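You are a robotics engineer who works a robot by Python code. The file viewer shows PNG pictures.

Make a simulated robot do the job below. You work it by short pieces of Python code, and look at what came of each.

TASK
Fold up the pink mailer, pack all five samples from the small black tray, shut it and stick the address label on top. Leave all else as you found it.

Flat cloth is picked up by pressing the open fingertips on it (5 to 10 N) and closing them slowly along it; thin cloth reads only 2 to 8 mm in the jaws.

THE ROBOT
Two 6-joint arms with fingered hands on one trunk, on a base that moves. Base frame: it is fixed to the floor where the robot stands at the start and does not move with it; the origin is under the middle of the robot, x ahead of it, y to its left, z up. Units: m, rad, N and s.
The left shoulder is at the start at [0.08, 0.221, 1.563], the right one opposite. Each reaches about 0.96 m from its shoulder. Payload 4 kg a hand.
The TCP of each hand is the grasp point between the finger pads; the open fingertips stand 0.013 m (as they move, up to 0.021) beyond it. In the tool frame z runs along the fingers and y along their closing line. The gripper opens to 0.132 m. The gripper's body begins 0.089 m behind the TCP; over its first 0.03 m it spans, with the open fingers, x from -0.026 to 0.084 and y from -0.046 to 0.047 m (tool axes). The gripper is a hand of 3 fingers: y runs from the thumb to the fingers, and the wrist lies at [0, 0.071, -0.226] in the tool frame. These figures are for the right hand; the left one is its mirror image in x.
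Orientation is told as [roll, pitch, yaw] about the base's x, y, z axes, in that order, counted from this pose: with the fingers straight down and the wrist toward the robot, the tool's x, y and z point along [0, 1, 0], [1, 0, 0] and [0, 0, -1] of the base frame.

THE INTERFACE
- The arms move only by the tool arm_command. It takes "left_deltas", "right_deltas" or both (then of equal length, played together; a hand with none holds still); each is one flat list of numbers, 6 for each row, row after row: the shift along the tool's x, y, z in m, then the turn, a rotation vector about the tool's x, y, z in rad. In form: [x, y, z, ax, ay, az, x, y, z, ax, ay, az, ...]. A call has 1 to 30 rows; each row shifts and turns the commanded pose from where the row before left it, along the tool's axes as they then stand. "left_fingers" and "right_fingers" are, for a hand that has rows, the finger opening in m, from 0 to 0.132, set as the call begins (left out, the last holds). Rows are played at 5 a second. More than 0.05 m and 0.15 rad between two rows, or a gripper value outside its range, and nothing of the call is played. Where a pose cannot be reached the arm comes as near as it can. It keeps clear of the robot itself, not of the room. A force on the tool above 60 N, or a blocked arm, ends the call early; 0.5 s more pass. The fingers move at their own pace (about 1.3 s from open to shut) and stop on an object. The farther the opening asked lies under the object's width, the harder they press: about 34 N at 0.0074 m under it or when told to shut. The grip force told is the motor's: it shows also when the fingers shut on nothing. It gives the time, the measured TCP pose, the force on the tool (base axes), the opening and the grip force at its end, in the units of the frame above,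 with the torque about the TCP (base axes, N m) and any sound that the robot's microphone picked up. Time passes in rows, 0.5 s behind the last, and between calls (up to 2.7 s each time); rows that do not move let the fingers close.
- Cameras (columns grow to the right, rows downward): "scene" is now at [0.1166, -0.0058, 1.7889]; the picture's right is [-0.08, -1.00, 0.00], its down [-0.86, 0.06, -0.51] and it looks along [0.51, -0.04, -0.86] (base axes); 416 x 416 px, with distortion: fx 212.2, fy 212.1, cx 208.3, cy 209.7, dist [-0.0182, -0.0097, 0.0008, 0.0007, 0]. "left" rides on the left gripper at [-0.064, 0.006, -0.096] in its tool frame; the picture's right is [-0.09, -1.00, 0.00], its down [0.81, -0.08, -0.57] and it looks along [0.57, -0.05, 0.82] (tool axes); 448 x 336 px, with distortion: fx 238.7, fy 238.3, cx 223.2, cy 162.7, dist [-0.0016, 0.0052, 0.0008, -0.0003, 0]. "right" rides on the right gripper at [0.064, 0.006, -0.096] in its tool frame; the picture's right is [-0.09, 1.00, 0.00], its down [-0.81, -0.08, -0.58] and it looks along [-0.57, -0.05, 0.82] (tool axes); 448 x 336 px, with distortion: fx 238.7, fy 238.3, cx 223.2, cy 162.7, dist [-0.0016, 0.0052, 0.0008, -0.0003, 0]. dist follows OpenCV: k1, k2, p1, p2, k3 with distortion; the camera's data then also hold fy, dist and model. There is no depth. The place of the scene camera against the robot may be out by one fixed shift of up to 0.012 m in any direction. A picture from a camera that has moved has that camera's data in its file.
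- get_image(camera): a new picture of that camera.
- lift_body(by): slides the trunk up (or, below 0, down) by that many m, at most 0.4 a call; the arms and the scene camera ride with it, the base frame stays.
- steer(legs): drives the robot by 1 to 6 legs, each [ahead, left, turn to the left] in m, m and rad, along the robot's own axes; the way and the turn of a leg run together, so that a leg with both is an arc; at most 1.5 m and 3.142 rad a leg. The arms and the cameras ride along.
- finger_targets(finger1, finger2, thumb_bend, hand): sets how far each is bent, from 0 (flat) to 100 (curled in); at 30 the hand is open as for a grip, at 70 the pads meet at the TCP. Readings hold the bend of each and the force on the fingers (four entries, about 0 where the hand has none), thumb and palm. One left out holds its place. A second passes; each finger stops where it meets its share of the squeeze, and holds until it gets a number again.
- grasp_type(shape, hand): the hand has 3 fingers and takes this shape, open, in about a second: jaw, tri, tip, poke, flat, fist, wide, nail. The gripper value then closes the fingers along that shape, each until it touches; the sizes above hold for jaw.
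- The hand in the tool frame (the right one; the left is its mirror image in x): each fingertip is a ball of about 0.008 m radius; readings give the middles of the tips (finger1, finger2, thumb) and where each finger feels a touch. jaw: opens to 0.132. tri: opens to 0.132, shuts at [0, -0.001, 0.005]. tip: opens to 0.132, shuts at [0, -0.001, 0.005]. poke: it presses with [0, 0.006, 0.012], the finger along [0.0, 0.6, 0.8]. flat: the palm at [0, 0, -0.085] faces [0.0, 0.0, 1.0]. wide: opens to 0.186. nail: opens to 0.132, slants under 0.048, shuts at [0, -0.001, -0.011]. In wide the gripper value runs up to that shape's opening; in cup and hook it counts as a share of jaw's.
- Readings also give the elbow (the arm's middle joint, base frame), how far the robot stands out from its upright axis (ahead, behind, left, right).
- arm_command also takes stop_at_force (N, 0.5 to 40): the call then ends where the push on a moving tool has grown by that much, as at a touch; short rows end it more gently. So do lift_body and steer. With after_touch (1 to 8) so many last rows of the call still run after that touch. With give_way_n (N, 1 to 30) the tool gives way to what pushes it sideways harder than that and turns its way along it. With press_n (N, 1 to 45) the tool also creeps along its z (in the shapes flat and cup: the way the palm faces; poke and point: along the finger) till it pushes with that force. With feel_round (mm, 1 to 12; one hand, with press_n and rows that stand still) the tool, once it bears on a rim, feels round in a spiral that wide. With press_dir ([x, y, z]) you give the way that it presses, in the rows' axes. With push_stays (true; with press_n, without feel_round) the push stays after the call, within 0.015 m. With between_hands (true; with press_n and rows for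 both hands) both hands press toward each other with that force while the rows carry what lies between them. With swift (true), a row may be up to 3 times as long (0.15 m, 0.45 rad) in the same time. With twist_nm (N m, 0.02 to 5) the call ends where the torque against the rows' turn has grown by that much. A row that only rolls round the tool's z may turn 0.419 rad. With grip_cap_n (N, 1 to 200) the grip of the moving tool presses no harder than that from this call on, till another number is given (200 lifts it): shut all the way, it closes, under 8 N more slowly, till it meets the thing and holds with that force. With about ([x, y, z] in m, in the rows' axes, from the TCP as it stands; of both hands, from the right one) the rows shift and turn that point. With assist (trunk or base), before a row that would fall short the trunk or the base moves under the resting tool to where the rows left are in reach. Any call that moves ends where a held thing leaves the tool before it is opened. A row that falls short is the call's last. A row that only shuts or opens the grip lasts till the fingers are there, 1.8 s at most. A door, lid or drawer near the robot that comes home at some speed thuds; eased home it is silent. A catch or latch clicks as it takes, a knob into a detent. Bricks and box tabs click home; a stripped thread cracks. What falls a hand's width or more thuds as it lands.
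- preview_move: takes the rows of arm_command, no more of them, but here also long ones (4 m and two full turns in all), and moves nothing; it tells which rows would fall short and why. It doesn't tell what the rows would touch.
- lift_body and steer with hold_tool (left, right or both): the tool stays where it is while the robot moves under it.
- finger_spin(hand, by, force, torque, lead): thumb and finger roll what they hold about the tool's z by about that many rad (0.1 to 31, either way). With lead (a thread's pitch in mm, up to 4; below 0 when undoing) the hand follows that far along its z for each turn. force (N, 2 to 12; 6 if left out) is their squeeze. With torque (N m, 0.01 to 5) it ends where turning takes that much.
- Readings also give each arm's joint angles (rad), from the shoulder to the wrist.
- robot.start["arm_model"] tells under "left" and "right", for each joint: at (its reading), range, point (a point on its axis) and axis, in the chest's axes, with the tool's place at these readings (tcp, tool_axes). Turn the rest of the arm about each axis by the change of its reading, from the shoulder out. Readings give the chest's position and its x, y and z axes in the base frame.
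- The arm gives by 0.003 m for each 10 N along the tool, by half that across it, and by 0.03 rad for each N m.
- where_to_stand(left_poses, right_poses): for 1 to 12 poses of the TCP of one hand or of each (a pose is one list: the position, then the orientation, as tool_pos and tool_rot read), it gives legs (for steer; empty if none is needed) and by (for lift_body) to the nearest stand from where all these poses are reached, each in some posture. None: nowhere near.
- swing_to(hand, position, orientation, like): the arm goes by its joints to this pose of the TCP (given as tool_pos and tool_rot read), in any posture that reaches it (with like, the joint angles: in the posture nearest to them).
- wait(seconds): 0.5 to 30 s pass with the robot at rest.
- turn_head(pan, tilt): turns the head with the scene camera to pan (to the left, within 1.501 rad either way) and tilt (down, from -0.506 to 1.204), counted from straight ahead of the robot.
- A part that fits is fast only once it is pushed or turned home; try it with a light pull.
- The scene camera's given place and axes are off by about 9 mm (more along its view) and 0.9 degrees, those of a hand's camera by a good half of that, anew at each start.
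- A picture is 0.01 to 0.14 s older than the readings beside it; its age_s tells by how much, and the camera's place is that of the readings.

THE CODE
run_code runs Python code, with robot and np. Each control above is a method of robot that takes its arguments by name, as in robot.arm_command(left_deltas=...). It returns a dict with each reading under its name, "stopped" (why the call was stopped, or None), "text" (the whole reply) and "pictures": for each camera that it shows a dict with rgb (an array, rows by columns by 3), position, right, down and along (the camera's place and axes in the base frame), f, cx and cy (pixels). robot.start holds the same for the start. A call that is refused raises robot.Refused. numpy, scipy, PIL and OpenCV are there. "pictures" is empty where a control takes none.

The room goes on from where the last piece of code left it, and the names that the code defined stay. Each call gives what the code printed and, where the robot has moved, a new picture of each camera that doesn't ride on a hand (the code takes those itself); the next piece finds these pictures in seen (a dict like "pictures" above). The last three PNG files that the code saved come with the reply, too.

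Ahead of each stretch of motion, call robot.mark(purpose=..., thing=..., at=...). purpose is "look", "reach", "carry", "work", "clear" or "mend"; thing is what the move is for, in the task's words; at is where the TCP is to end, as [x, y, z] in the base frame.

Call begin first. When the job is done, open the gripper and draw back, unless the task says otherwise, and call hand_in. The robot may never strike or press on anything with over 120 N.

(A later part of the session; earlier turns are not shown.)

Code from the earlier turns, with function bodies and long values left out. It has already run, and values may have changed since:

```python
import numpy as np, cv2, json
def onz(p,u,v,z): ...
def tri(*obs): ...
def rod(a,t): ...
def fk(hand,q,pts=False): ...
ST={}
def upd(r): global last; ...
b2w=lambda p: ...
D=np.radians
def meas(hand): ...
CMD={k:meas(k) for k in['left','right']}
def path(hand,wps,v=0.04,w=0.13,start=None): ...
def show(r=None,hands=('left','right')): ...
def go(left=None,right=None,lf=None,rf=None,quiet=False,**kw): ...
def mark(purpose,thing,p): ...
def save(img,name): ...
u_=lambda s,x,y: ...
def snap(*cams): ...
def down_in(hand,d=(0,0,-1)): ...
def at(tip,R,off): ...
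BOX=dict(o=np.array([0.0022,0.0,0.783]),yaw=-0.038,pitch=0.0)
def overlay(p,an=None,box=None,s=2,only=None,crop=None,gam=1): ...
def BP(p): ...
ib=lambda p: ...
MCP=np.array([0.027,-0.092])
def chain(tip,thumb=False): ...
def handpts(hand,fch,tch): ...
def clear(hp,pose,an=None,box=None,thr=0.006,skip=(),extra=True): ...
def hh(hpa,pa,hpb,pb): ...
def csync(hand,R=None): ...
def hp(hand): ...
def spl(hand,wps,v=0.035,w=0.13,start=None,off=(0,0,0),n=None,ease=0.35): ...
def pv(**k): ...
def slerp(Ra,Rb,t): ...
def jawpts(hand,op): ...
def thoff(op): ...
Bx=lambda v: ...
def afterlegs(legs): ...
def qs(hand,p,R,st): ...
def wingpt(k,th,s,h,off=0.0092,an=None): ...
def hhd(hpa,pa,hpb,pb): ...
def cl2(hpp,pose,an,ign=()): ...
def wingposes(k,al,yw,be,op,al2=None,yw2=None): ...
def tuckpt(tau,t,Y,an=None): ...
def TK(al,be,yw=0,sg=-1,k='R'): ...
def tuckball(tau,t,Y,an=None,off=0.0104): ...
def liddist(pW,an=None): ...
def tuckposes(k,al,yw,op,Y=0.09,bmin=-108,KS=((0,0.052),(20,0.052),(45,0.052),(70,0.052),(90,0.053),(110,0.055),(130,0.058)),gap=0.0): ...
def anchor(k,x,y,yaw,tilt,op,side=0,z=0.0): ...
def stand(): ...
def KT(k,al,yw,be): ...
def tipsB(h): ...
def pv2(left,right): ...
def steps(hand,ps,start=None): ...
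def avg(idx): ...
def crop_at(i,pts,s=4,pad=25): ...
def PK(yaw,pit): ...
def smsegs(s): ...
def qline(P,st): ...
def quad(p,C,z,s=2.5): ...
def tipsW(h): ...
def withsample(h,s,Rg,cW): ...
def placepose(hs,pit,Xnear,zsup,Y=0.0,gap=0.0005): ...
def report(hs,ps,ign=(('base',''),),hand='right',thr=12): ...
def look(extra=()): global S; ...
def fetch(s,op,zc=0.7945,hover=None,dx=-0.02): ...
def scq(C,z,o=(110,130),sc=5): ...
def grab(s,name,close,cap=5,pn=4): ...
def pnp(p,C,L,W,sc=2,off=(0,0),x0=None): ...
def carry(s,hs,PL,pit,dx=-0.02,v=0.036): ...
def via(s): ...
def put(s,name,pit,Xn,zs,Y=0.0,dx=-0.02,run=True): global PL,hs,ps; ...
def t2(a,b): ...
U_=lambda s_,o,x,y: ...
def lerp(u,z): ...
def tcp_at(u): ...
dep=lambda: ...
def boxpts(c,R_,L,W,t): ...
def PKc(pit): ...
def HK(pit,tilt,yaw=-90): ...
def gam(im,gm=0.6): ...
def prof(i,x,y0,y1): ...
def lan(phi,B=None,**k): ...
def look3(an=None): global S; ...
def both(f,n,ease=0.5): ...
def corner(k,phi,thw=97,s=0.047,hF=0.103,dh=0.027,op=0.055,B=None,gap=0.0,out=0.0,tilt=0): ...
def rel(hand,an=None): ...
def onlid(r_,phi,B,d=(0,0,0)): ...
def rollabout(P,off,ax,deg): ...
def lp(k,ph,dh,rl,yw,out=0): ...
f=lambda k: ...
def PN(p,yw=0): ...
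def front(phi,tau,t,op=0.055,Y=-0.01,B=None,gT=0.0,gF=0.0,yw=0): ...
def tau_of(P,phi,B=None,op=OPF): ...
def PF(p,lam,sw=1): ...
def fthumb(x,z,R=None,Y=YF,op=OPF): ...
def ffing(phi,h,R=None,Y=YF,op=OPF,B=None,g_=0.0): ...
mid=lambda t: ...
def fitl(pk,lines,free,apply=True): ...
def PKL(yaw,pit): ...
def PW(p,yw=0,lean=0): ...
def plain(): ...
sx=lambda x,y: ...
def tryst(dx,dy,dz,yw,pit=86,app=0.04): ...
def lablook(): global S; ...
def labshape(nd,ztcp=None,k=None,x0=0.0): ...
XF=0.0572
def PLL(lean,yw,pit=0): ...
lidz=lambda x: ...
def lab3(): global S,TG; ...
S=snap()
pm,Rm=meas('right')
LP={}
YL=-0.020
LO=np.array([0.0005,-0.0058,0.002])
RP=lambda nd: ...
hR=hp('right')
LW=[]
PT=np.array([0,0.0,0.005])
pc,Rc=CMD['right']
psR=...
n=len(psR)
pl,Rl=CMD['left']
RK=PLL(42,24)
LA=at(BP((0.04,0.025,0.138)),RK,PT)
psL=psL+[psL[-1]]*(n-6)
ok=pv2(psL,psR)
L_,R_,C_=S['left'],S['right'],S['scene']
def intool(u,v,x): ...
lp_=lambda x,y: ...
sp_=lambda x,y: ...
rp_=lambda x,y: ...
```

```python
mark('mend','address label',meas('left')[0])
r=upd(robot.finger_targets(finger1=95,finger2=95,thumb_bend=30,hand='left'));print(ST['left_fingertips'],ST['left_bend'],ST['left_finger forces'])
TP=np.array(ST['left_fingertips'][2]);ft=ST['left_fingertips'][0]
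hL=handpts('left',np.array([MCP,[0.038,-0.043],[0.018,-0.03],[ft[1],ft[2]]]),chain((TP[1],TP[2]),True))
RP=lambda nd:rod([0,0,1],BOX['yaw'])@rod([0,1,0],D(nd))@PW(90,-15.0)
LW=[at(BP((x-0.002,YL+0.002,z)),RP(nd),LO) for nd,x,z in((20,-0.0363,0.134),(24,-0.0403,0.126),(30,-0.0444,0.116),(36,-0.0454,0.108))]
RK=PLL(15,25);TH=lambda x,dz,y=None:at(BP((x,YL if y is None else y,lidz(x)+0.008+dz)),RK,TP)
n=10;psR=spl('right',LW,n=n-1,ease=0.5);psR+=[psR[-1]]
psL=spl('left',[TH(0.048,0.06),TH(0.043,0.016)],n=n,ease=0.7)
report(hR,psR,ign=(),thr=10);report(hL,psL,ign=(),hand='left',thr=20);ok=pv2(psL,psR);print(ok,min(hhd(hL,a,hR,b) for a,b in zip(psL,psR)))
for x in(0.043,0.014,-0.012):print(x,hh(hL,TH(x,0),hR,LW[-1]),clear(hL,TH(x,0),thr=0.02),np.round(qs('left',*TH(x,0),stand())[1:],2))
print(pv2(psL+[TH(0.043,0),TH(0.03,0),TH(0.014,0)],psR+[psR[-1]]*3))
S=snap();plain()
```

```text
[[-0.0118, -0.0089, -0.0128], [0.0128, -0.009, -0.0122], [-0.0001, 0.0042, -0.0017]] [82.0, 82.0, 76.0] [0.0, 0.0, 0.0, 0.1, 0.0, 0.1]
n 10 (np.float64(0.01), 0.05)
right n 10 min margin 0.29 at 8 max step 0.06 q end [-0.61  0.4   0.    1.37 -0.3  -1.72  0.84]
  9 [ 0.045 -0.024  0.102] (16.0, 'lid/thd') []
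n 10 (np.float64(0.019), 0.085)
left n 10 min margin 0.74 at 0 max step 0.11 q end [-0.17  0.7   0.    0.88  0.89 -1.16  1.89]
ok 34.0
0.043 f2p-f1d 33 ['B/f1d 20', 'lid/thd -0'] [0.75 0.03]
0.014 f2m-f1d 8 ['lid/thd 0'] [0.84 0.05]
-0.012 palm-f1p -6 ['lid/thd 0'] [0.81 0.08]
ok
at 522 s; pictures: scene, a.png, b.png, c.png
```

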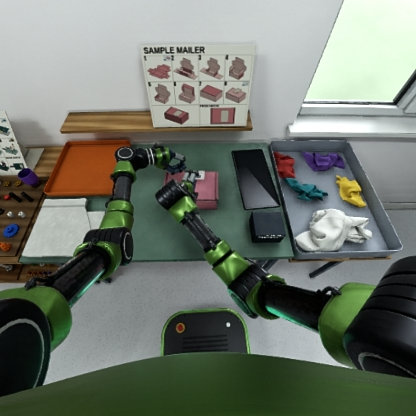

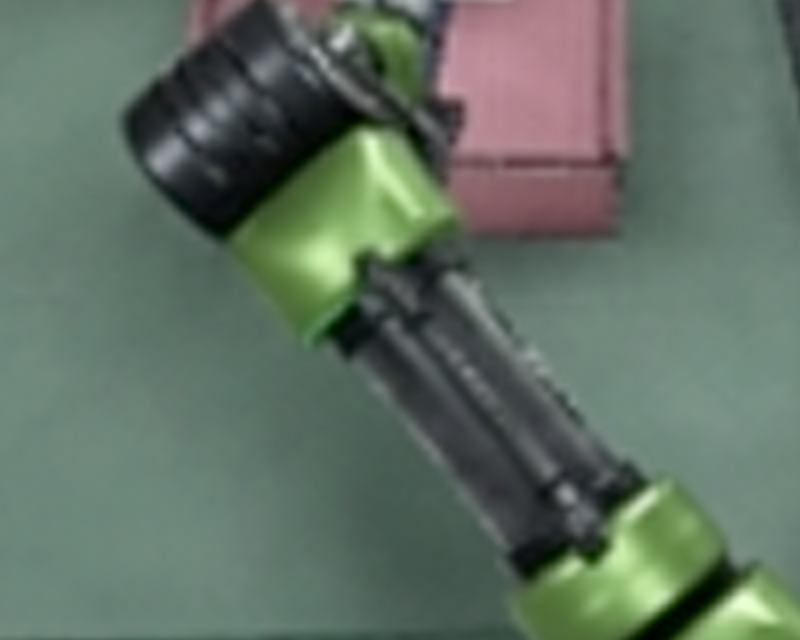

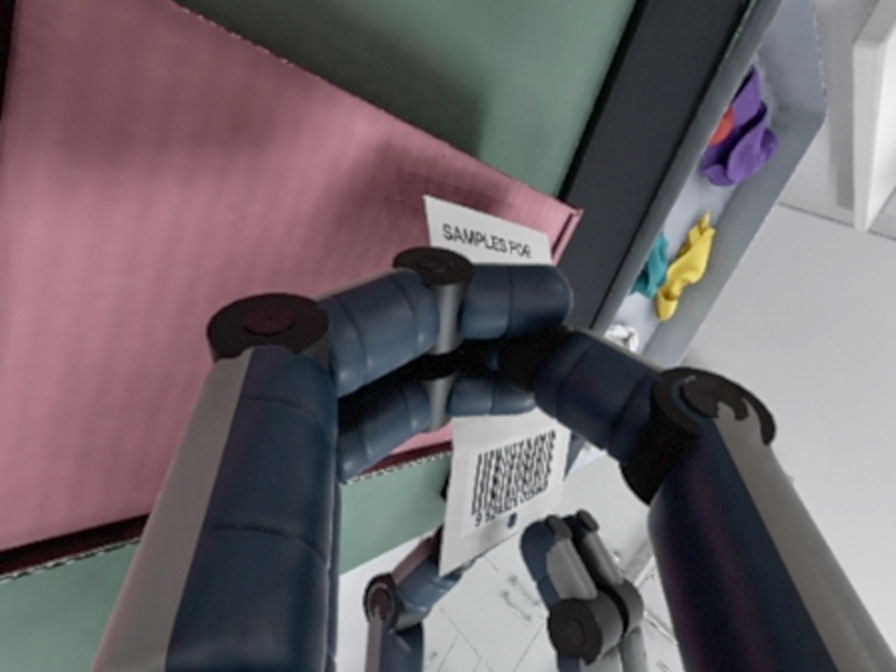

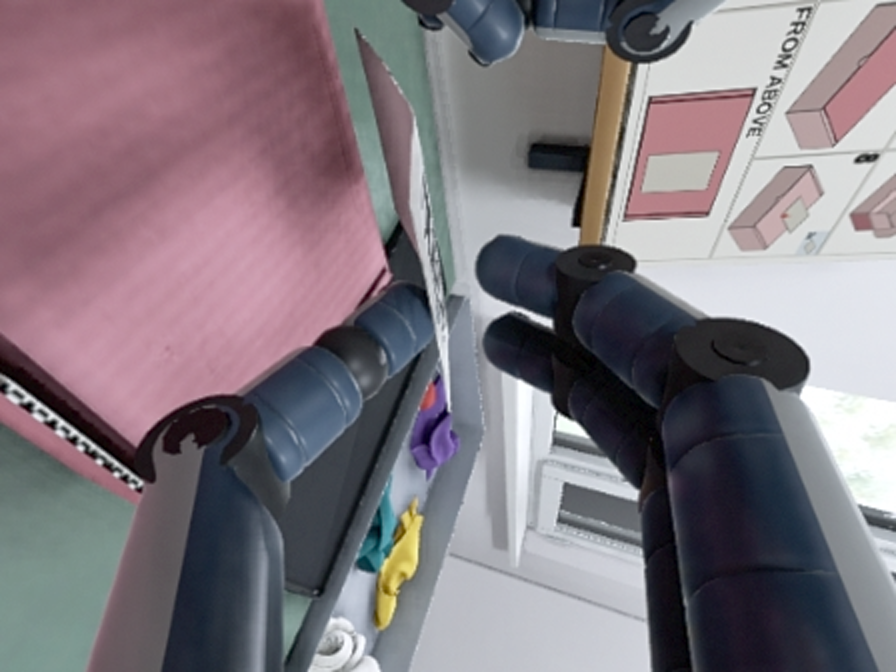

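```python
print([l for l in last['text'].split('\n') if l.startswith('left') or not l.startswith(('right','t:','trunk','robot','stands','chest','head'))])
r=upd(robot.wait(seconds=0.5));print(ST['left_fingertips'],ST['left_bend'],ST['left_finger forces'],ST['left_shape'],ST['left_grip_force'])
S=snap();save(np.hstack([overlay(S['left'],s=2,gam=0.6,only=[]),overlay(S['right'],s=2,gam=0.7,only=[])]),'b.png')
```

```text
['left_tool_pos: [0.7712, 0.0586, 0.9241]', 'left_tool_rot: [0.002, 0.736, 1.645]', 'left_contact_force: [0.3, 1.3, -0.5]', 'left_mean force: [-0.04, -0.01, -0.06]', 'left_wrist_torque: [0.02, 0.03, 0.0]', 'left_opening: 0.0053', 'left_grip_force: 0.1', 'left_shape: fingers', 'left_bend: [82.0, 82.0, 76.0]', 'left_finger forces: [0.0, 0.0, 0.0, 0.1, 0.0, 0.1]', 'left_fingertips: [[-0.0118, -0.0089, -0.0128], [0.0128, -0.009, -0.0122], [-0.0001, 0.0042, -0.0017]]', 'left_joint angles: [0.04, 0.565, 0.0, 1.007, 1.426, -1.281, 1.613]', 'left_elbow: [0.4196, 0.3364, 1.085]']
[[-0.0117, -0.0121, -0.012], [0.0123, -0.0117, -0.0117], [-0.0008, 0.0, -0.0005]] [83.0, 83.0, 78.0] [0.0, 0.0, 0.0, 0.0, 0.1, 0.0] fingers 0.1
at 523 s; pictures: scene, b.png
```

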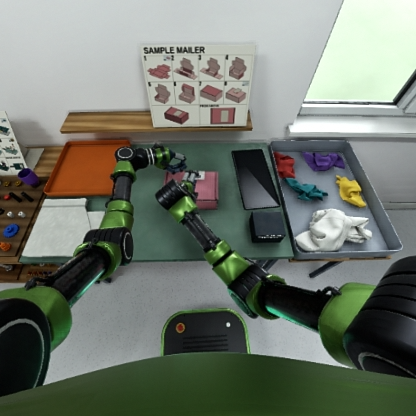

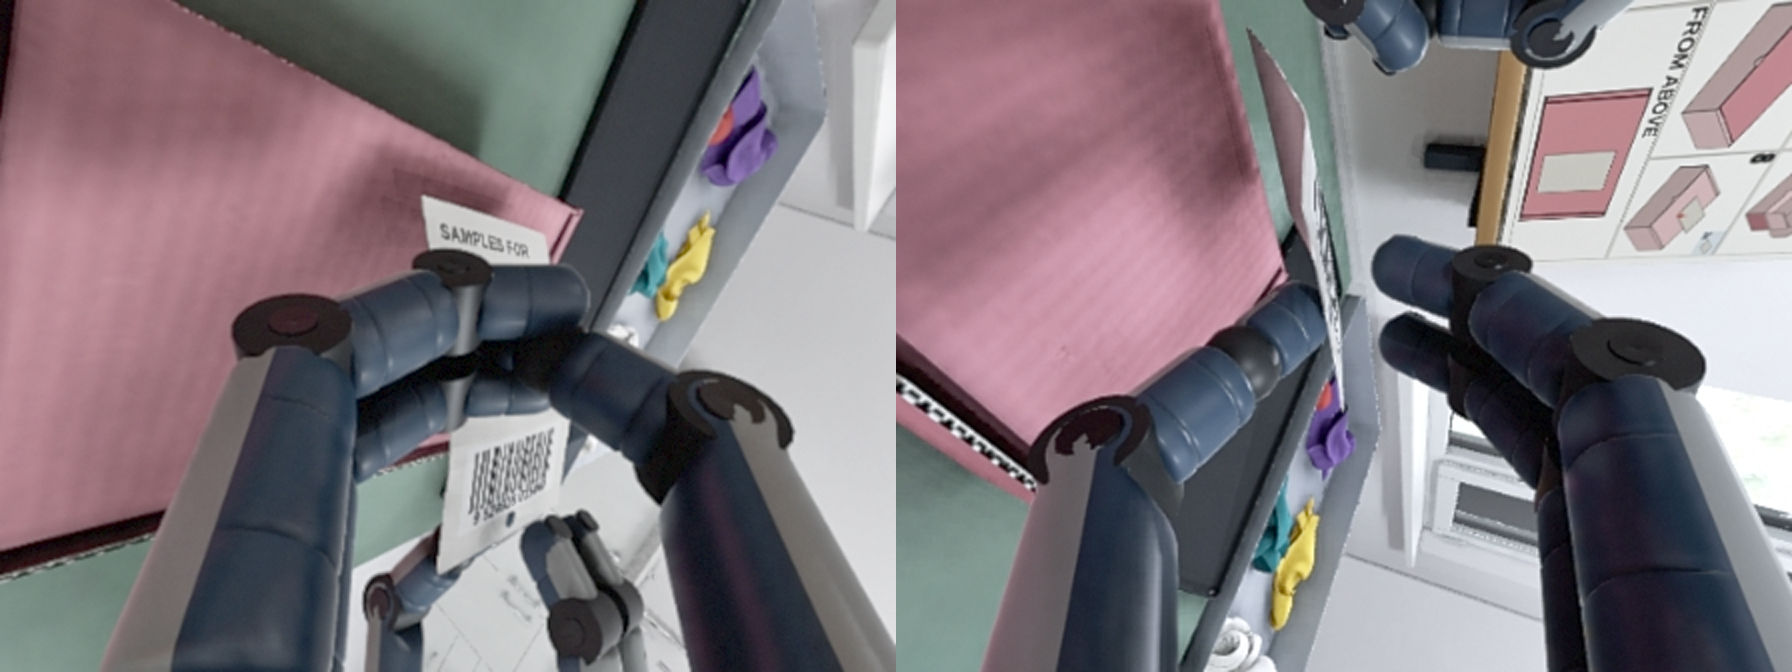

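```python
hW=jawpts('left',0.186);TP=np.array([0,-0.101,-0.013]);hC=jawpts('left',0.0)
best=None
for lean,yw in((-3,12),(-3,20),(2,15),(6,12)):
    RK=PLL(lean,yw);TH=lambda x,dz,y=None:at(BP((x,YL if y is None else y,lidz(x)+0.008+dz)),RK,TP)
    psL=spl('left',[TH(0.046,0.04)],n=10,ease=0.7);ext=[TH(0.043,0.02),TH(0.043,0),TH(0.03,0),TH(0.014,0)]
    ok=pv2(psL+ext,psR+[psR[-1]]*4);print(lean,yw,ok[:120],np.round(qs('left',*TH(0.046,0.04),stand())[1:],3),hh(hW,TH(0.014,0),hR,LW[-1]),clear(hW,TH(0.043,0),thr=0.012),steps('left',psL))
    if best is None and ok=='ok':best=(lean,yw)
print(best)
if best:
    RK=PLL(*best);psL=spl('left',[TH(0.046,0.04)],n=10,ease=0.7)
    mc=min(cl2(hC,P,{})[0] for P in psL);mo=min(cl2(jawpts('left',o),psL[-1],{})[0] for o in(0,0.05,0.1,0.14,0.186));mh=min(hhd(jawpts('left',o),psL[-1],hR,psR[-1]) for o in(0,0.05,0.1,0.14,0.186));print(mc,mo,mh)
    if mc>10 and mo>8 and mh>15:
        mark('mend','address label',LW[-1][0]);r=go(left=psL,right=psR,quiet=True)
        r=upd(robot.grasp_type(shape='wide',hand='left'));show(r);print(ST['left_fingertips'],ST['left_bend'],tipsB('left'),ST['right_touch']);lab3()
```

```text
-3 12 ok [0.511 0.036] thm-f1d 25 ['lid/thd -0'] (np.float64(0.008), 0.108)
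-3 20 ok [0.541 0.056] thm-f1d 22 ['lid/thd -0'] (np.float64(0.008), 0.105)
2 15 ok [0.547 0.043] thm-f1d 25 ['lid/thd -0'] (np.float64(0.008), 0.096)
6 12 ok [0.553 0.031] thm-f1d 27 ['lid/thd -0'] (np.float64(0.009), 0.088)
(-3, 12)
27.7 24.4 57.0
left W [0.1506 0.004  0.9022] err [-0.2  0.5  1.2] 0.006 F [ 0.6 -0.6  0.7] open 0.1813 grip 0.0 ff [0.1, 0.0, 0.0, 0.1, 0.0, 0.0]
right W [ 0.0742 -0.0892  0.8984] err [-0.1 -0.1  2. ] 0.007 F [-0.1 -0.1 -0.2] open 0.0081 grip 0.0 ff [0.1, 0.0, 0.0, 0.1, 0.8, 0.0]
t 526.4
[[-0.0118, 0.0964, -0.0066], [0.0124, 0.096, -0.0067], [0.0001, -0.0961, -0.0095]] [9.0, 9.0, 29.0] [array([0.0157, 0.176 , 0.1313]), array([-0.0079,  0.1705,  0.1313]), array([ 0.045 , -0.0145,  0.1242])] [None, None, [0.0, -0.0061, 0.0053]]
at 526 s; pictures: scene, c.png, b.png, a.png
```

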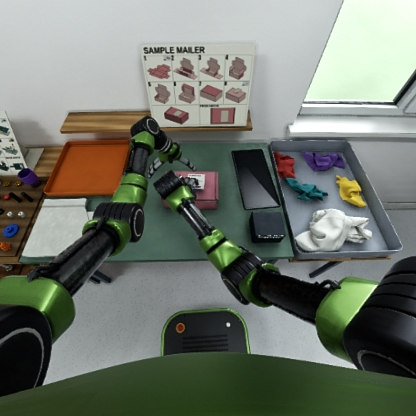

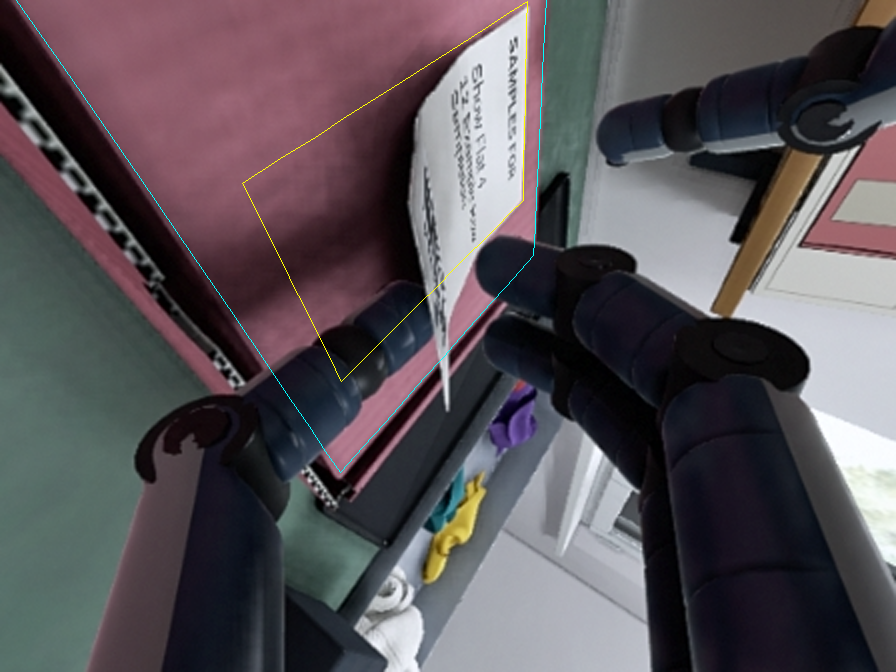

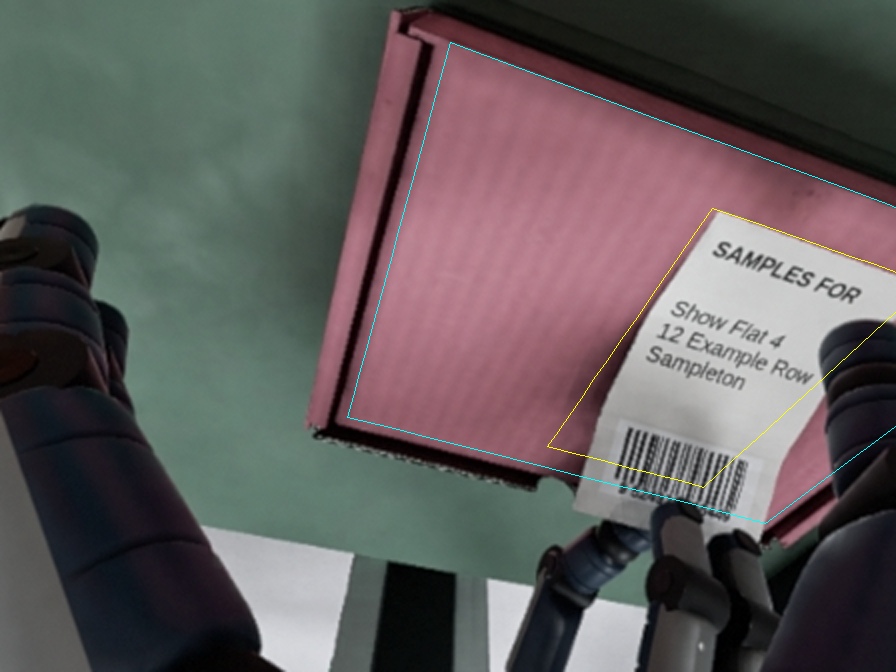

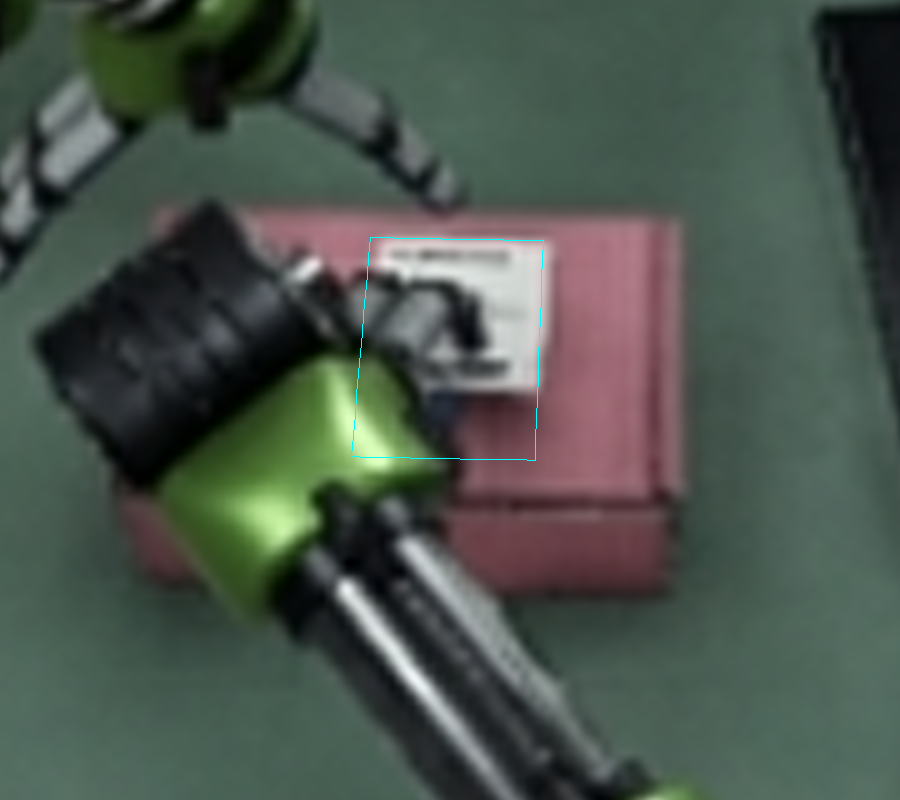

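```python
TP=np.array(ST['left_fingertips'][2]);csync('left')
P=TH(0.042,0.0005);psL=spl('left',[P],n=4,ease=0.7);ok=pv(left=psL);print(ok)
mark('work','address label',P[0]);r=go(left=psL,quiet=True);print(tipsB('left')[2],ST['left_finger forces'])
r=go(left=[P]*9,press_n=14,press_dir=down_in('left'),push_stays=True);CMD['left']=meas('left');print(tipsB('left'),ST['left_touch'],ST['left_fingertips'],ST['right_touch']);lab3()
```

```text
{'left': 'ok'}
[ 0.0431 -0.0267  0.0921] [0.0, 0.0, 0.0, 0.1, 0.0, 0.0]
left W [ 0.1489 -0.0035  0.8521] err [  1.2  -2.3 -12.5] 0.048 F [-2.  -1.2 13.5] open 0.1853 grip 0.1 ff [0.0, 0.0, 0.0, 0.0, 13.2, 0.0]
right W [ 0.0737 -0.0893  0.8988] err [-0.6 -0.2  2.4] 0.010 F [ 0.6  0.5 -0.2] open 0.0097 grip 0.1 ff [0.0, 0.0, 0.0, 0.1, 0.3, 0.0]
  > left joints allow a turn about the tool's z of: [0.349, -0.524]
t 529.8
[array([0.0137, 0.1751, 0.0815]), array([-0.0087,  0.1692,  0.0815]), array([ 0.0441, -0.0285,  0.0843])] [None, None, [-0.0002, -0.1023, -0.0092]] [[-0.012, 0.1028, -0.0113], [0.0112, 0.1016, -0.0115], [0.0004, -0.1027, -0.0152]] [None, None, [0.0002, -0.006, 0.0027]]
at 530 s; pictures: scene, c.png, b.png, a.png
```

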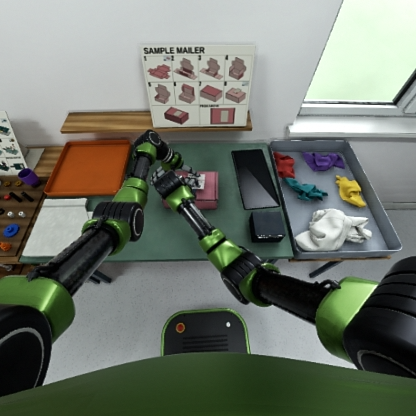

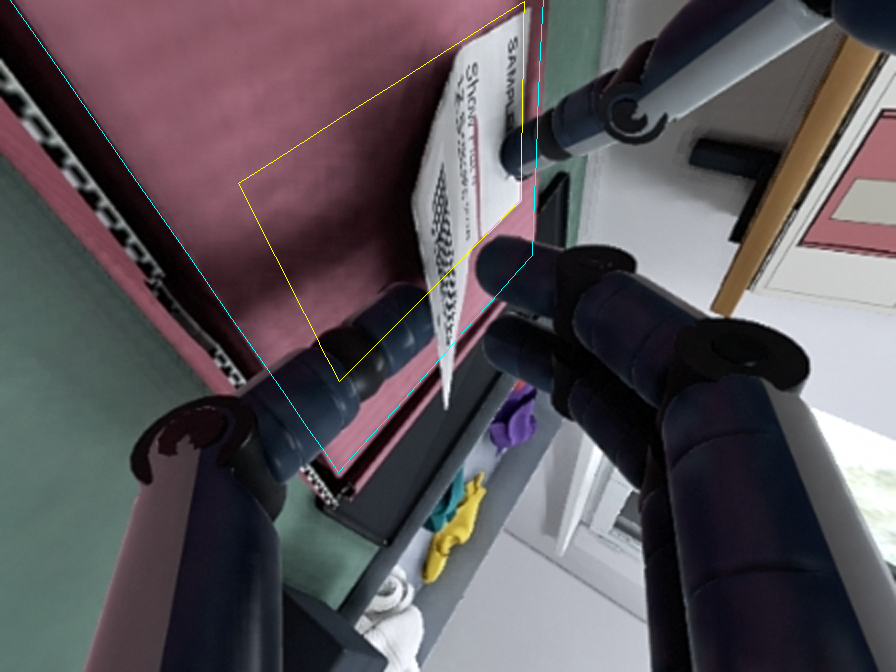

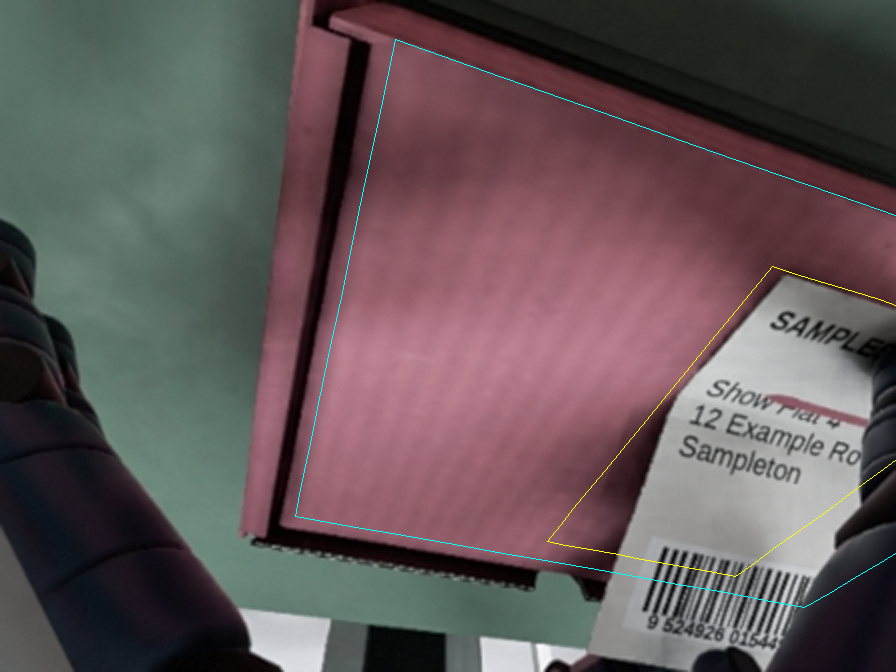

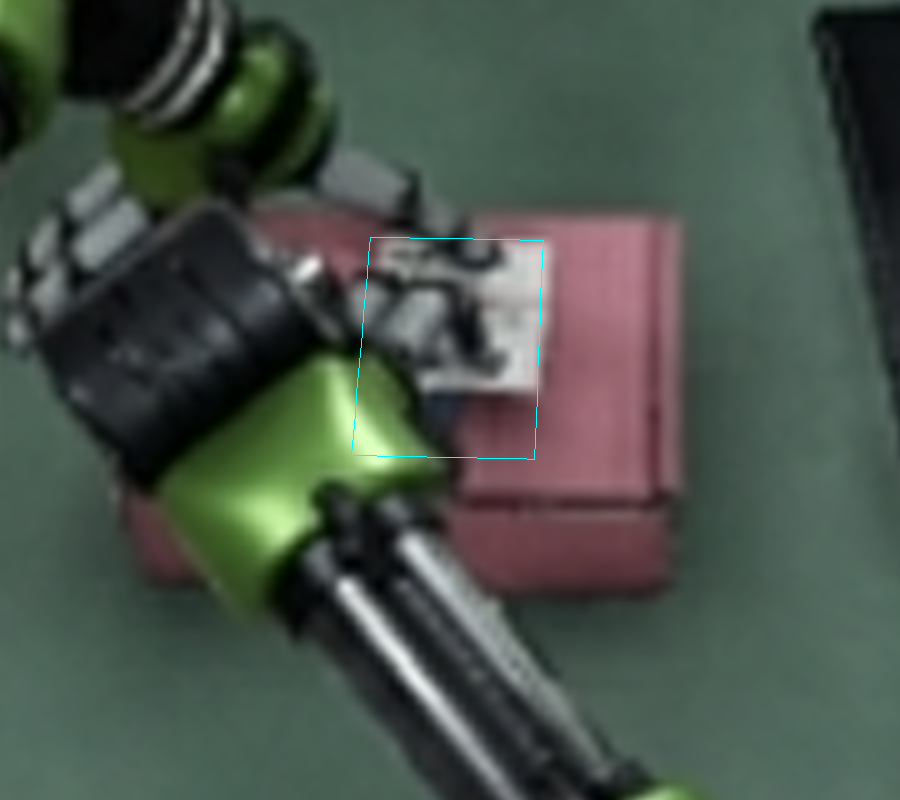

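```python
p,R=CMD['right'];psR=[(p+Bx((-0.005*i,0,0.0003*i)),R) for i in range(1,6)];print(pv(right=psR),clear(hp('right'),psR[-1],thr=0.012),clear(hp('right'),psR[2],thr=0.012))
mark('clear','address label',psR[-1][0]);r=go(right=psR,stop_at_force=7);print(tipsB('left')[2],ST['right_touch']);lab3()
```

```text
{'right': 'ok'} [] ['F/thm 12']
STOPPED: stopped in row 3 (right hand): the force on the tool changed by as much as was asked; the commanded pose now lies on the row's line, as far along as the tool got
left W [ 0.1484 -0.0021  0.8511] err [-0.5  1.4 -1. ] 0.006 F [-3.2  4.  12. ] open 0.1855 grip 0.0 ff [0.0, 0.0, 0.1, 0.1, 11.9, 0.0]
right W [ 0.0712 -0.0884  0.8977] err [21.9 -0.9 -0.2] 0.009 F [-0.3 -3.2 -0.5] open 0.01 grip 0.1 ff [0.1, 0.0, 0.0, 0.0, 0.4, 0.0]
  > right joints allow a turn about the tool's z of: [2.094, -0.175]
  > stopped in row 3 (right hand): the force on the tool changed by as much as was asked; the commanded pose now lies on the row's line, as far along as the tool got
t 531.0
[ 0.0443 -0.0289  0.0832] [None, None, [0.0002, -0.0056, 0.003]]
at 531 s; pictures: scene, c.png, b.png, a.png
```

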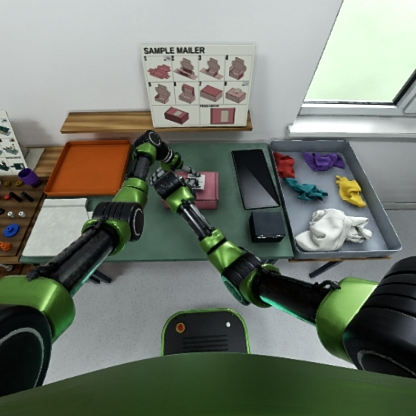

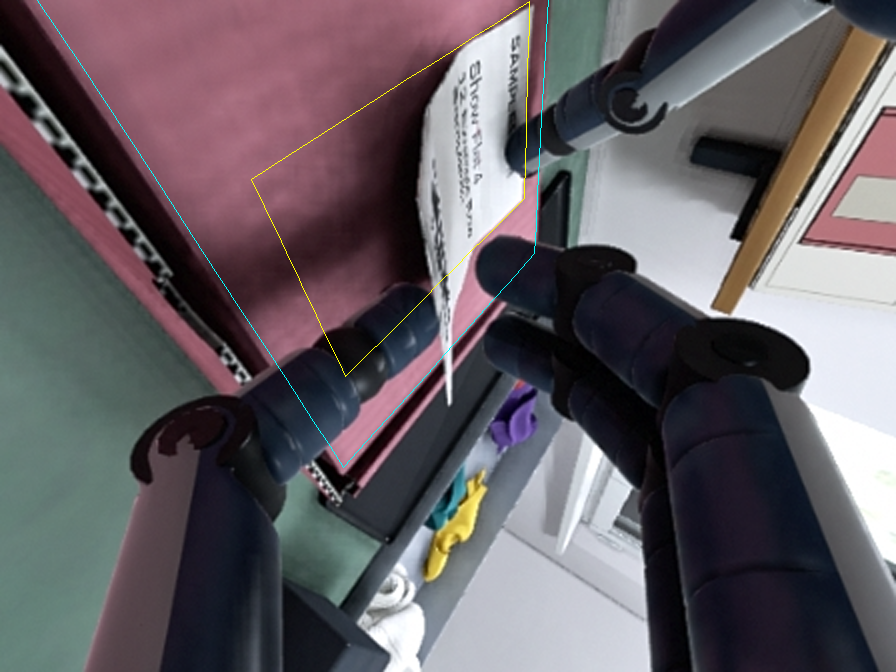

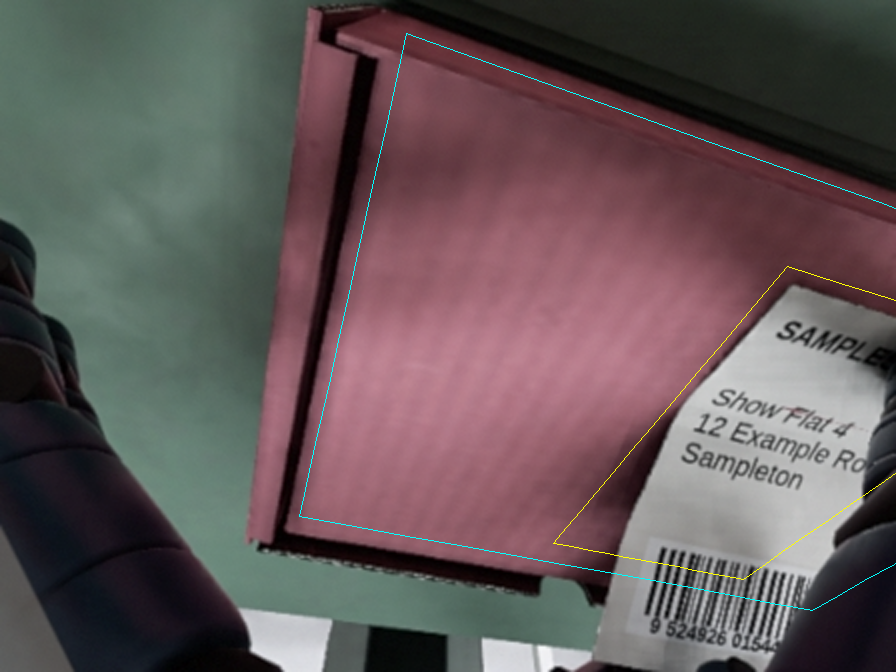

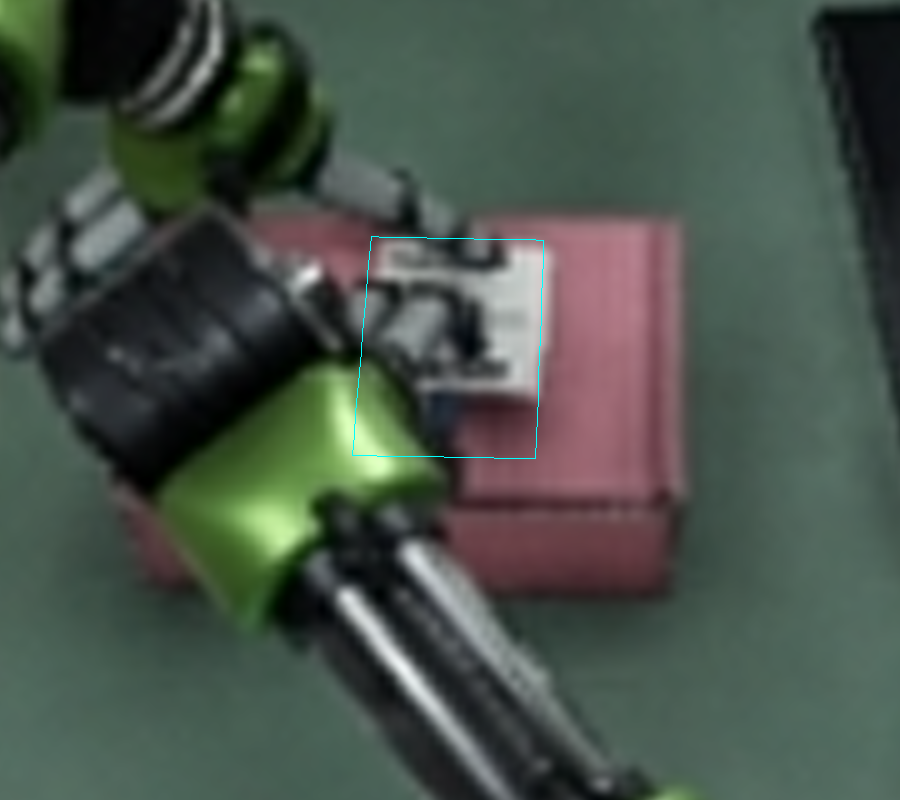

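```python
C=np.array(ST['chest axes']).T;cp=np.array(ST['chest position'])
J={}
for h in('left','right'):
    q=np.array(ST[h+'_joint angles']);pos,Rt,pts=fk(h,q,True);J[h]=[b2w(cp+C@p) for p in pts];print(h,[ib(p).round(3).tolist() for p in J[h][3:]],ST[h+'_wrist_torque'],ST[h+'_contact_force'])
    e,w=J[h][3],J[h][5];hd=meas(h)[0]-w;ax=np.cross(w-e,hd);ax/=np.linalg.norm(ax);J[h+'ax']=ax;print('  wrist axis',ax.round(2))
def segd(a,b,c,d):
    A_=np.linspace(a,b,30);B_=np.linspace(c,d,30);return np.linalg.norm(A_[:,None]-B_[None],axis=2).min().round(3)
ax=J['rightax']*np.sign(J['rightax'][1]);print('right housing axis to left forearm',segd(J['right'][5],J['right'][5]+0.11*ax,J['left'][3],J['left'][5]),'wrist to forearm',segd(J['right'][5],J['right'][5],J['left'][3],J['left'][5]))
save(overlay(S['scene'],s=7,gam=0.7,only=[],crop=(90,105,230,245)),'a.png')
r=upd(robot.wait(seconds=1.0));show(r);print(ST['left_wrist_torque'],ST['right_wrist_torque'])
```

```text
left [[-0.338, 0.139, 0.348], [-0.23, 0.139, 0.306], [0.002, 0.139, 0.297], [0.012, 0.096, 0.243]] [-1.26, 0.13, -0.21] [-1.9, 4.7, 12.0]
  wrist axis [ 0.02  0.96 -0.28]
right [[-0.448, -0.185, 0.264], [-0.361, -0.11, 0.251], [-0.19, 0.038, 0.302], [-0.173, 0.025, 0.235]] [-0.01, -0.02, -0.04] [-1.2, -3.0, -0.5]
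  wrist axis [-0.45  0.69 -0.57]
right housing axis to left forearm 0.087 wrist to forearm 0.103
left W [ 0.1491 -0.0032  0.8513] err [ 0.2  0.3 -0.8] 0.002 F [-2.6  0.7 13.3] open 0.1857 grip 0.1 ff [0.1, 0.1, 0.0, 0.0, 13.7, 0.1]
right W [ 0.0714 -0.088   0.8979] err [0.2 0.4 0.2] 0.002 F [-0.8  0.5  0.4] open 0.0096 grip 0.2 ff [0.1, 0.0, 0.1, 0.0, 0.3, 0.0]
t 532.0
[-1.39, 0.21, -0.3] [0.0, 0.02, 0.02]
at 532 s; pictures: scene, a.png
```

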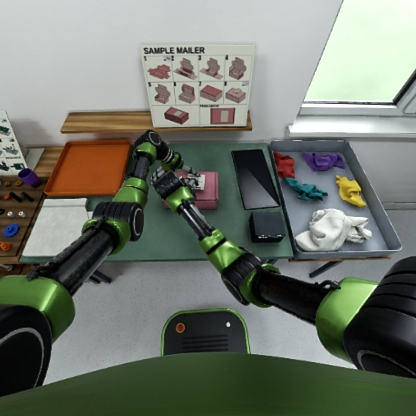

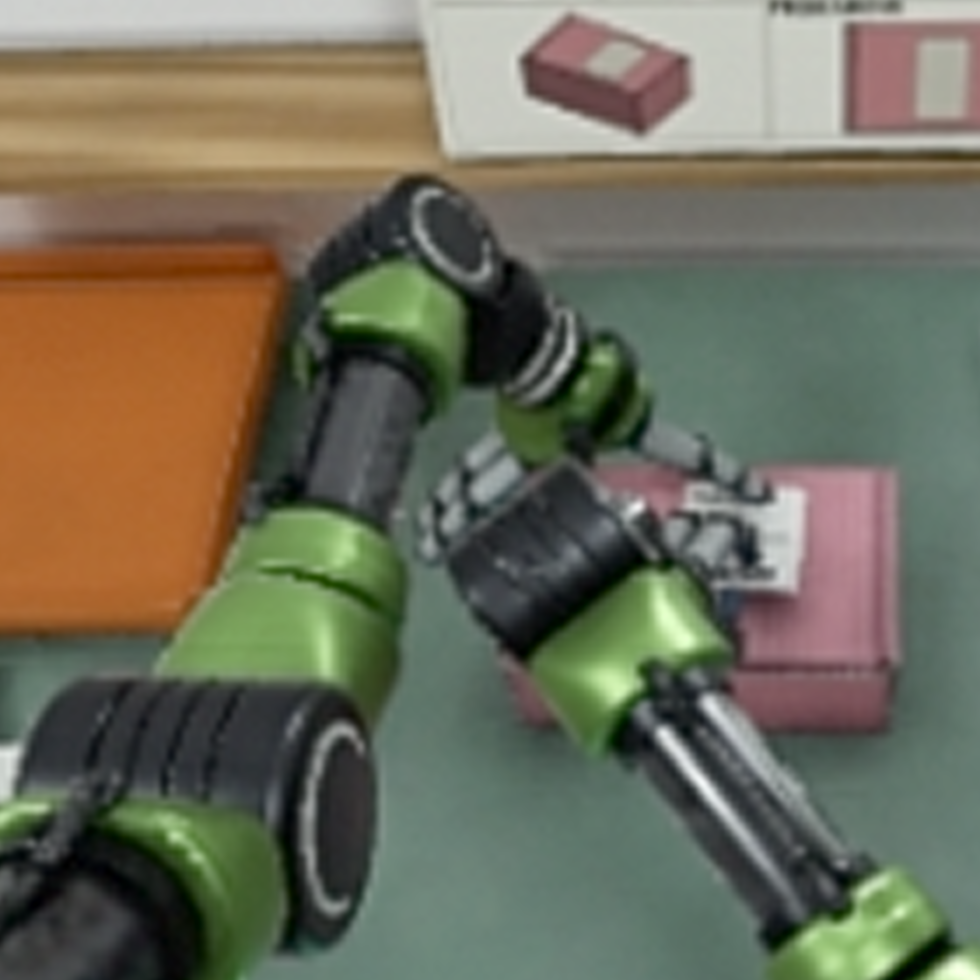

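```python
csync('right');tR=np.array(ST['right_fingertips'][2]);cB=ib(CMD['right'][0]+CMD['right'][1]@tR);print(cB.round(4),tipsB('right')[2],tR)
HG=np.array([0.0555-0.039,0,lidz(0.0165)]);bond=cB+0.0078*np.array([np.sin(D(36)),0,np.cos(D(36))]);print('dist',np.hypot(*(bond-HG)[[0,2]]))
hLn=hp('left')
def thpose(c,nd,op):return at(BP(c),RP(nd),thoff(op))
Bc=cB+[0.005,0,0.004]
for nd in(42,46,50):
    yv=np.array([np.sin(D(nd)),0,np.cos(D(nd))])
    seq=[thpose(Bc,nd,o) for o in(0.06,0.115,0.16)];ps_=path('right',seq,v=0.03)
    print(nd,[round(qs('right',*P,stand())[1],2) for P in seq],[hh(jawpts('right',o),P,hLn,meas('left')) for o,P in zip((0.06,0.115,0.16),seq)],[clear(jawpts('right',o),P,thr=0.015) for o,P in zip((0.06,0.115,0.16),seq)],len(ps_),pv(right=ps_)['right'][:150])
```

```text
[-0.0538 -0.0191  0.1026] [-0.054  -0.0181  0.1021] [-0.0001 -0.014   0.0035]
dist 0.07308867257868999
42 [np.float64(0.17), np.float64(0.15), np.float64(0.16)] ['f1m-palm 28', 'f1p-wrist 21', 'cam-wrist 5'] [[], [], []] 4 ok
46 [np.float64(0.13), np.float64(0.11), np.float64(0.14)] ['f1m-palm 25', 'cam-wrist 18', 'cam-wrist -4'] [[], [], []] 4 ok
50 [np.float64(0.09), np.float64(0.08), np.float64(0.12)] ['f1d-thp 23', 'cam-wrist 10', 'cam-wrist -12'] [[], [], []] 4 ok
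at 532 s; pictures: scene
```

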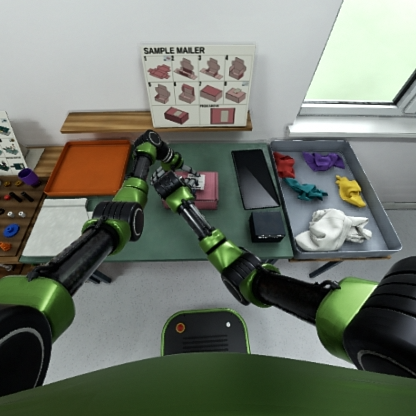

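```python
nd=42;yv=np.array([np.sin(D(nd)),0,np.cos(D(nd))]);Bc=cB+[0.003,0,0.004]
P1=thpose(Bc+0.023*yv,nd,0.012);P2=thpose(Bc+0.026*yv,nd,0.06)
ps1=spl('right',[P1],n=3,ease=0.4);print(pv(right=ps1+path('right',[P2],start=P1,v=0.01)),hh(jawpts('right',0.06),P2,hLn,meas('left')))
mark('mend','address label',P2[0]);r=go(right=ps1,quiet=True);print(ST['right_contact_force'],ST['right_finger forces'],tipsB('right')[2])
r=go(right=path('right',[(P2[0],P2[1],3)]),rf=0.06);print(tipsB('right')[2],ST['right_touch'],ST['right_fingertips'][2]);lab3()
```

```text
{'right': 'ok'} f1m-palm 22
[-1.9, -1.4, 0.0] [0.0, 0.1, 0.0, 0.0, 0.6, 0.0] [-0.0359 -0.0184  0.1233]
left W [ 0.1496 -0.0023  0.8523] err [0.7 1.2 0.2] 0.006 F [-3.4 -1.1 13.5] open 0.1858 grip 0.0 ff [0.0, 0.1, 0.0, 0.0, 13.5, 0.1]
right W [ 0.1086 -0.0905  0.9409] err [0.6 0.5 0.7] 0.005 F [ 0.1  1.  -0.3] open 0.066 grip 0.0 ff [0.0, 0.1, 0.1, 0.1, 0.4, 0.0]
  > right joints allow a turn about the tool's z of: [2.269, -0.349]
t 535.0
[-0.0414 -0.0181  0.1206] [None, None, [0.0009, -0.0393, 0.0065]] [-0.0001, -0.0482, 0.003]
at 535 s; pictures: scene, c.png, b.png, a.png
```

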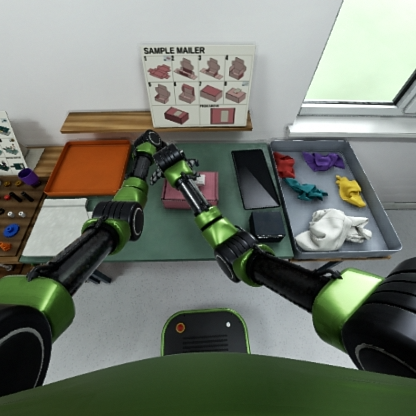

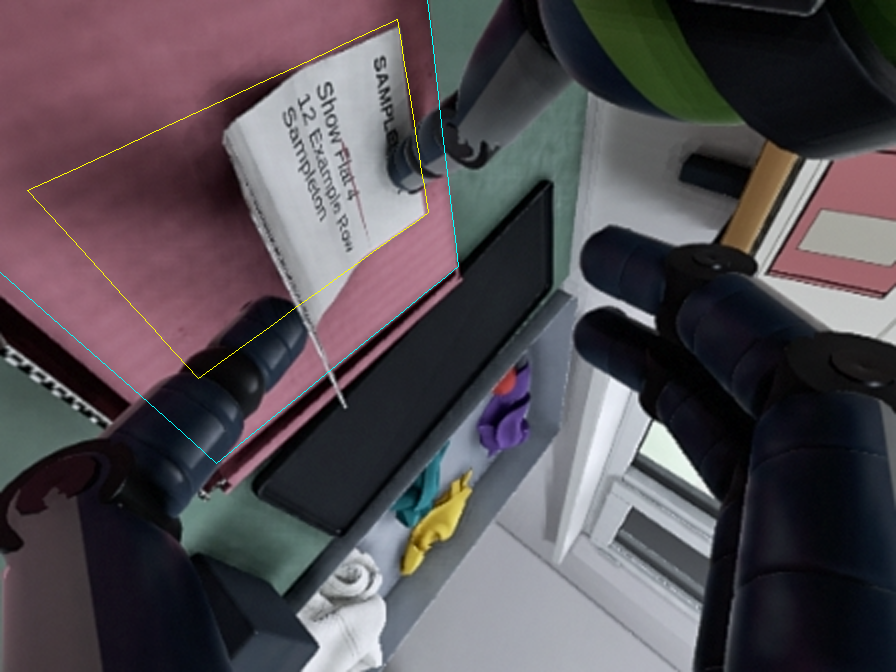

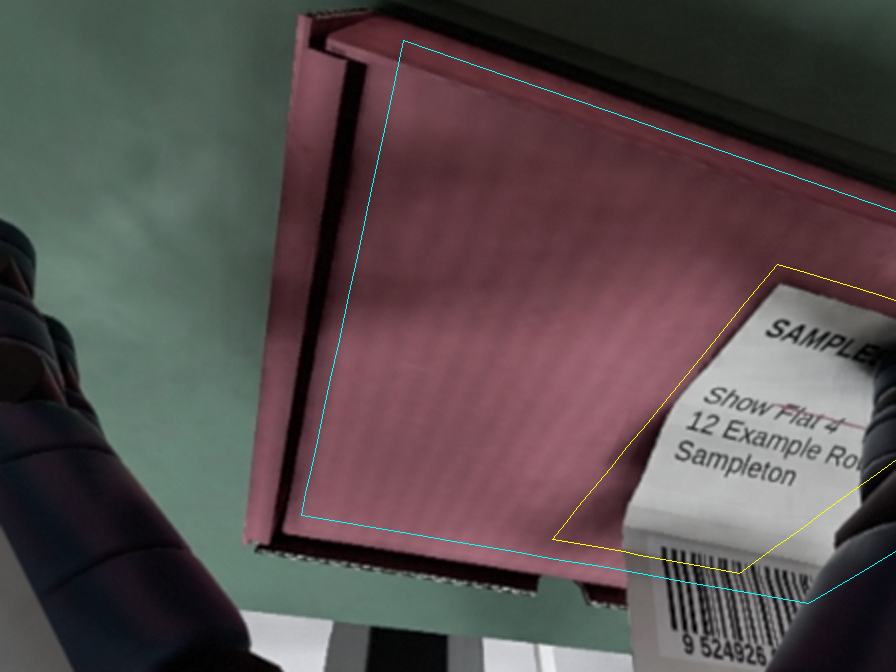

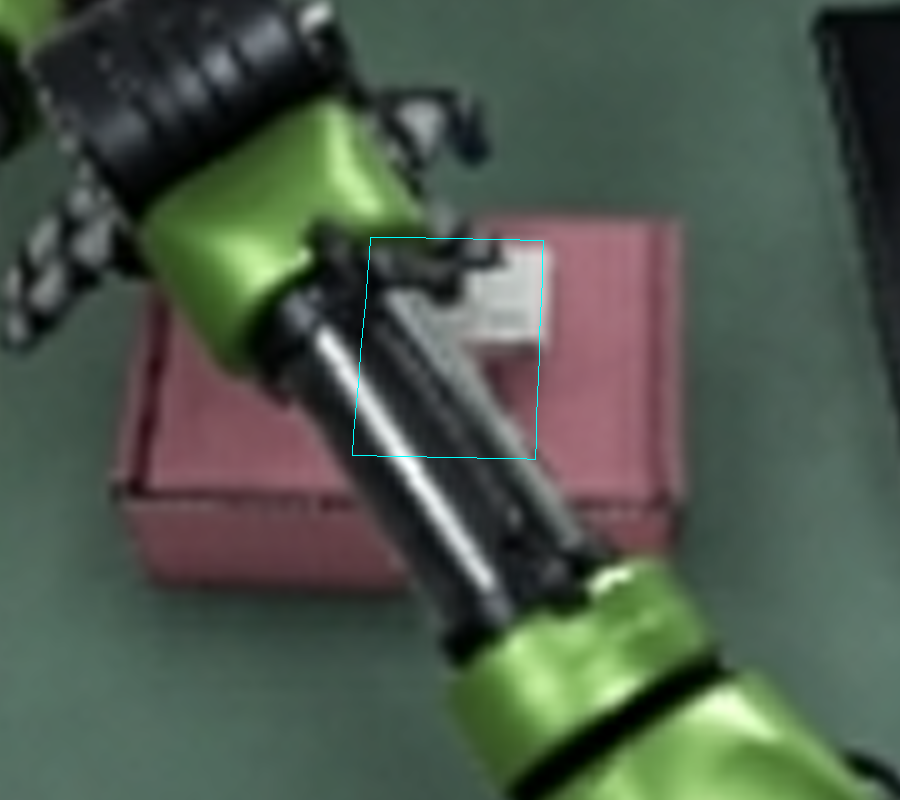

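```python
p,R=CMD['right'];psR=[(p+Bx((-0.004*i,0,-0.0008*i)),R) for i in range(1,8)]
print(pv(right=psR),hh(jawpts('right',0.11),(p,R),hLn,meas('left')),clear(jawpts('right',0.11),psR[-1],thr=0.015))
mark('mend','address label',psR[-1][0]);r=go(right=psR,rf=0.11,stop_at_force=4);print(tipsB('right')[2],ST['right_touch'],ST['right_fingertips'][2]);lab3()
```

```text
{'right': 'ok'} f1m-wrist 23 []
left W [ 0.1497 -0.0043  0.8532] err [ 0.9 -0.8  1.1] 0.009 F [-2.9 -3.  16.3] open 0.1849 grip 0.1 ff [0.0, 0.0, 0.1, 0.0, 15.8, 0.0]
right W [ 0.0803 -0.0892  0.9346] err [ 0.3 -0.  -0. ] 0.003 F [-0.5  0.3  0.2] open 0.1111 grip 0.1 ff [0.1, 0.1, 0.1, 0.1, 0.0, 0.0]
  > right joints allow a turn about the tool's z of: [2.094, -0.175]
t 537.6
[-0.08   -0.0193  0.101 ] [None, None, [0.0009, -0.0393, 0.0065]] [-0.0004, -0.065, 0.0044]
at 538 s; pictures: scene, c.png, b.png, a.png
```

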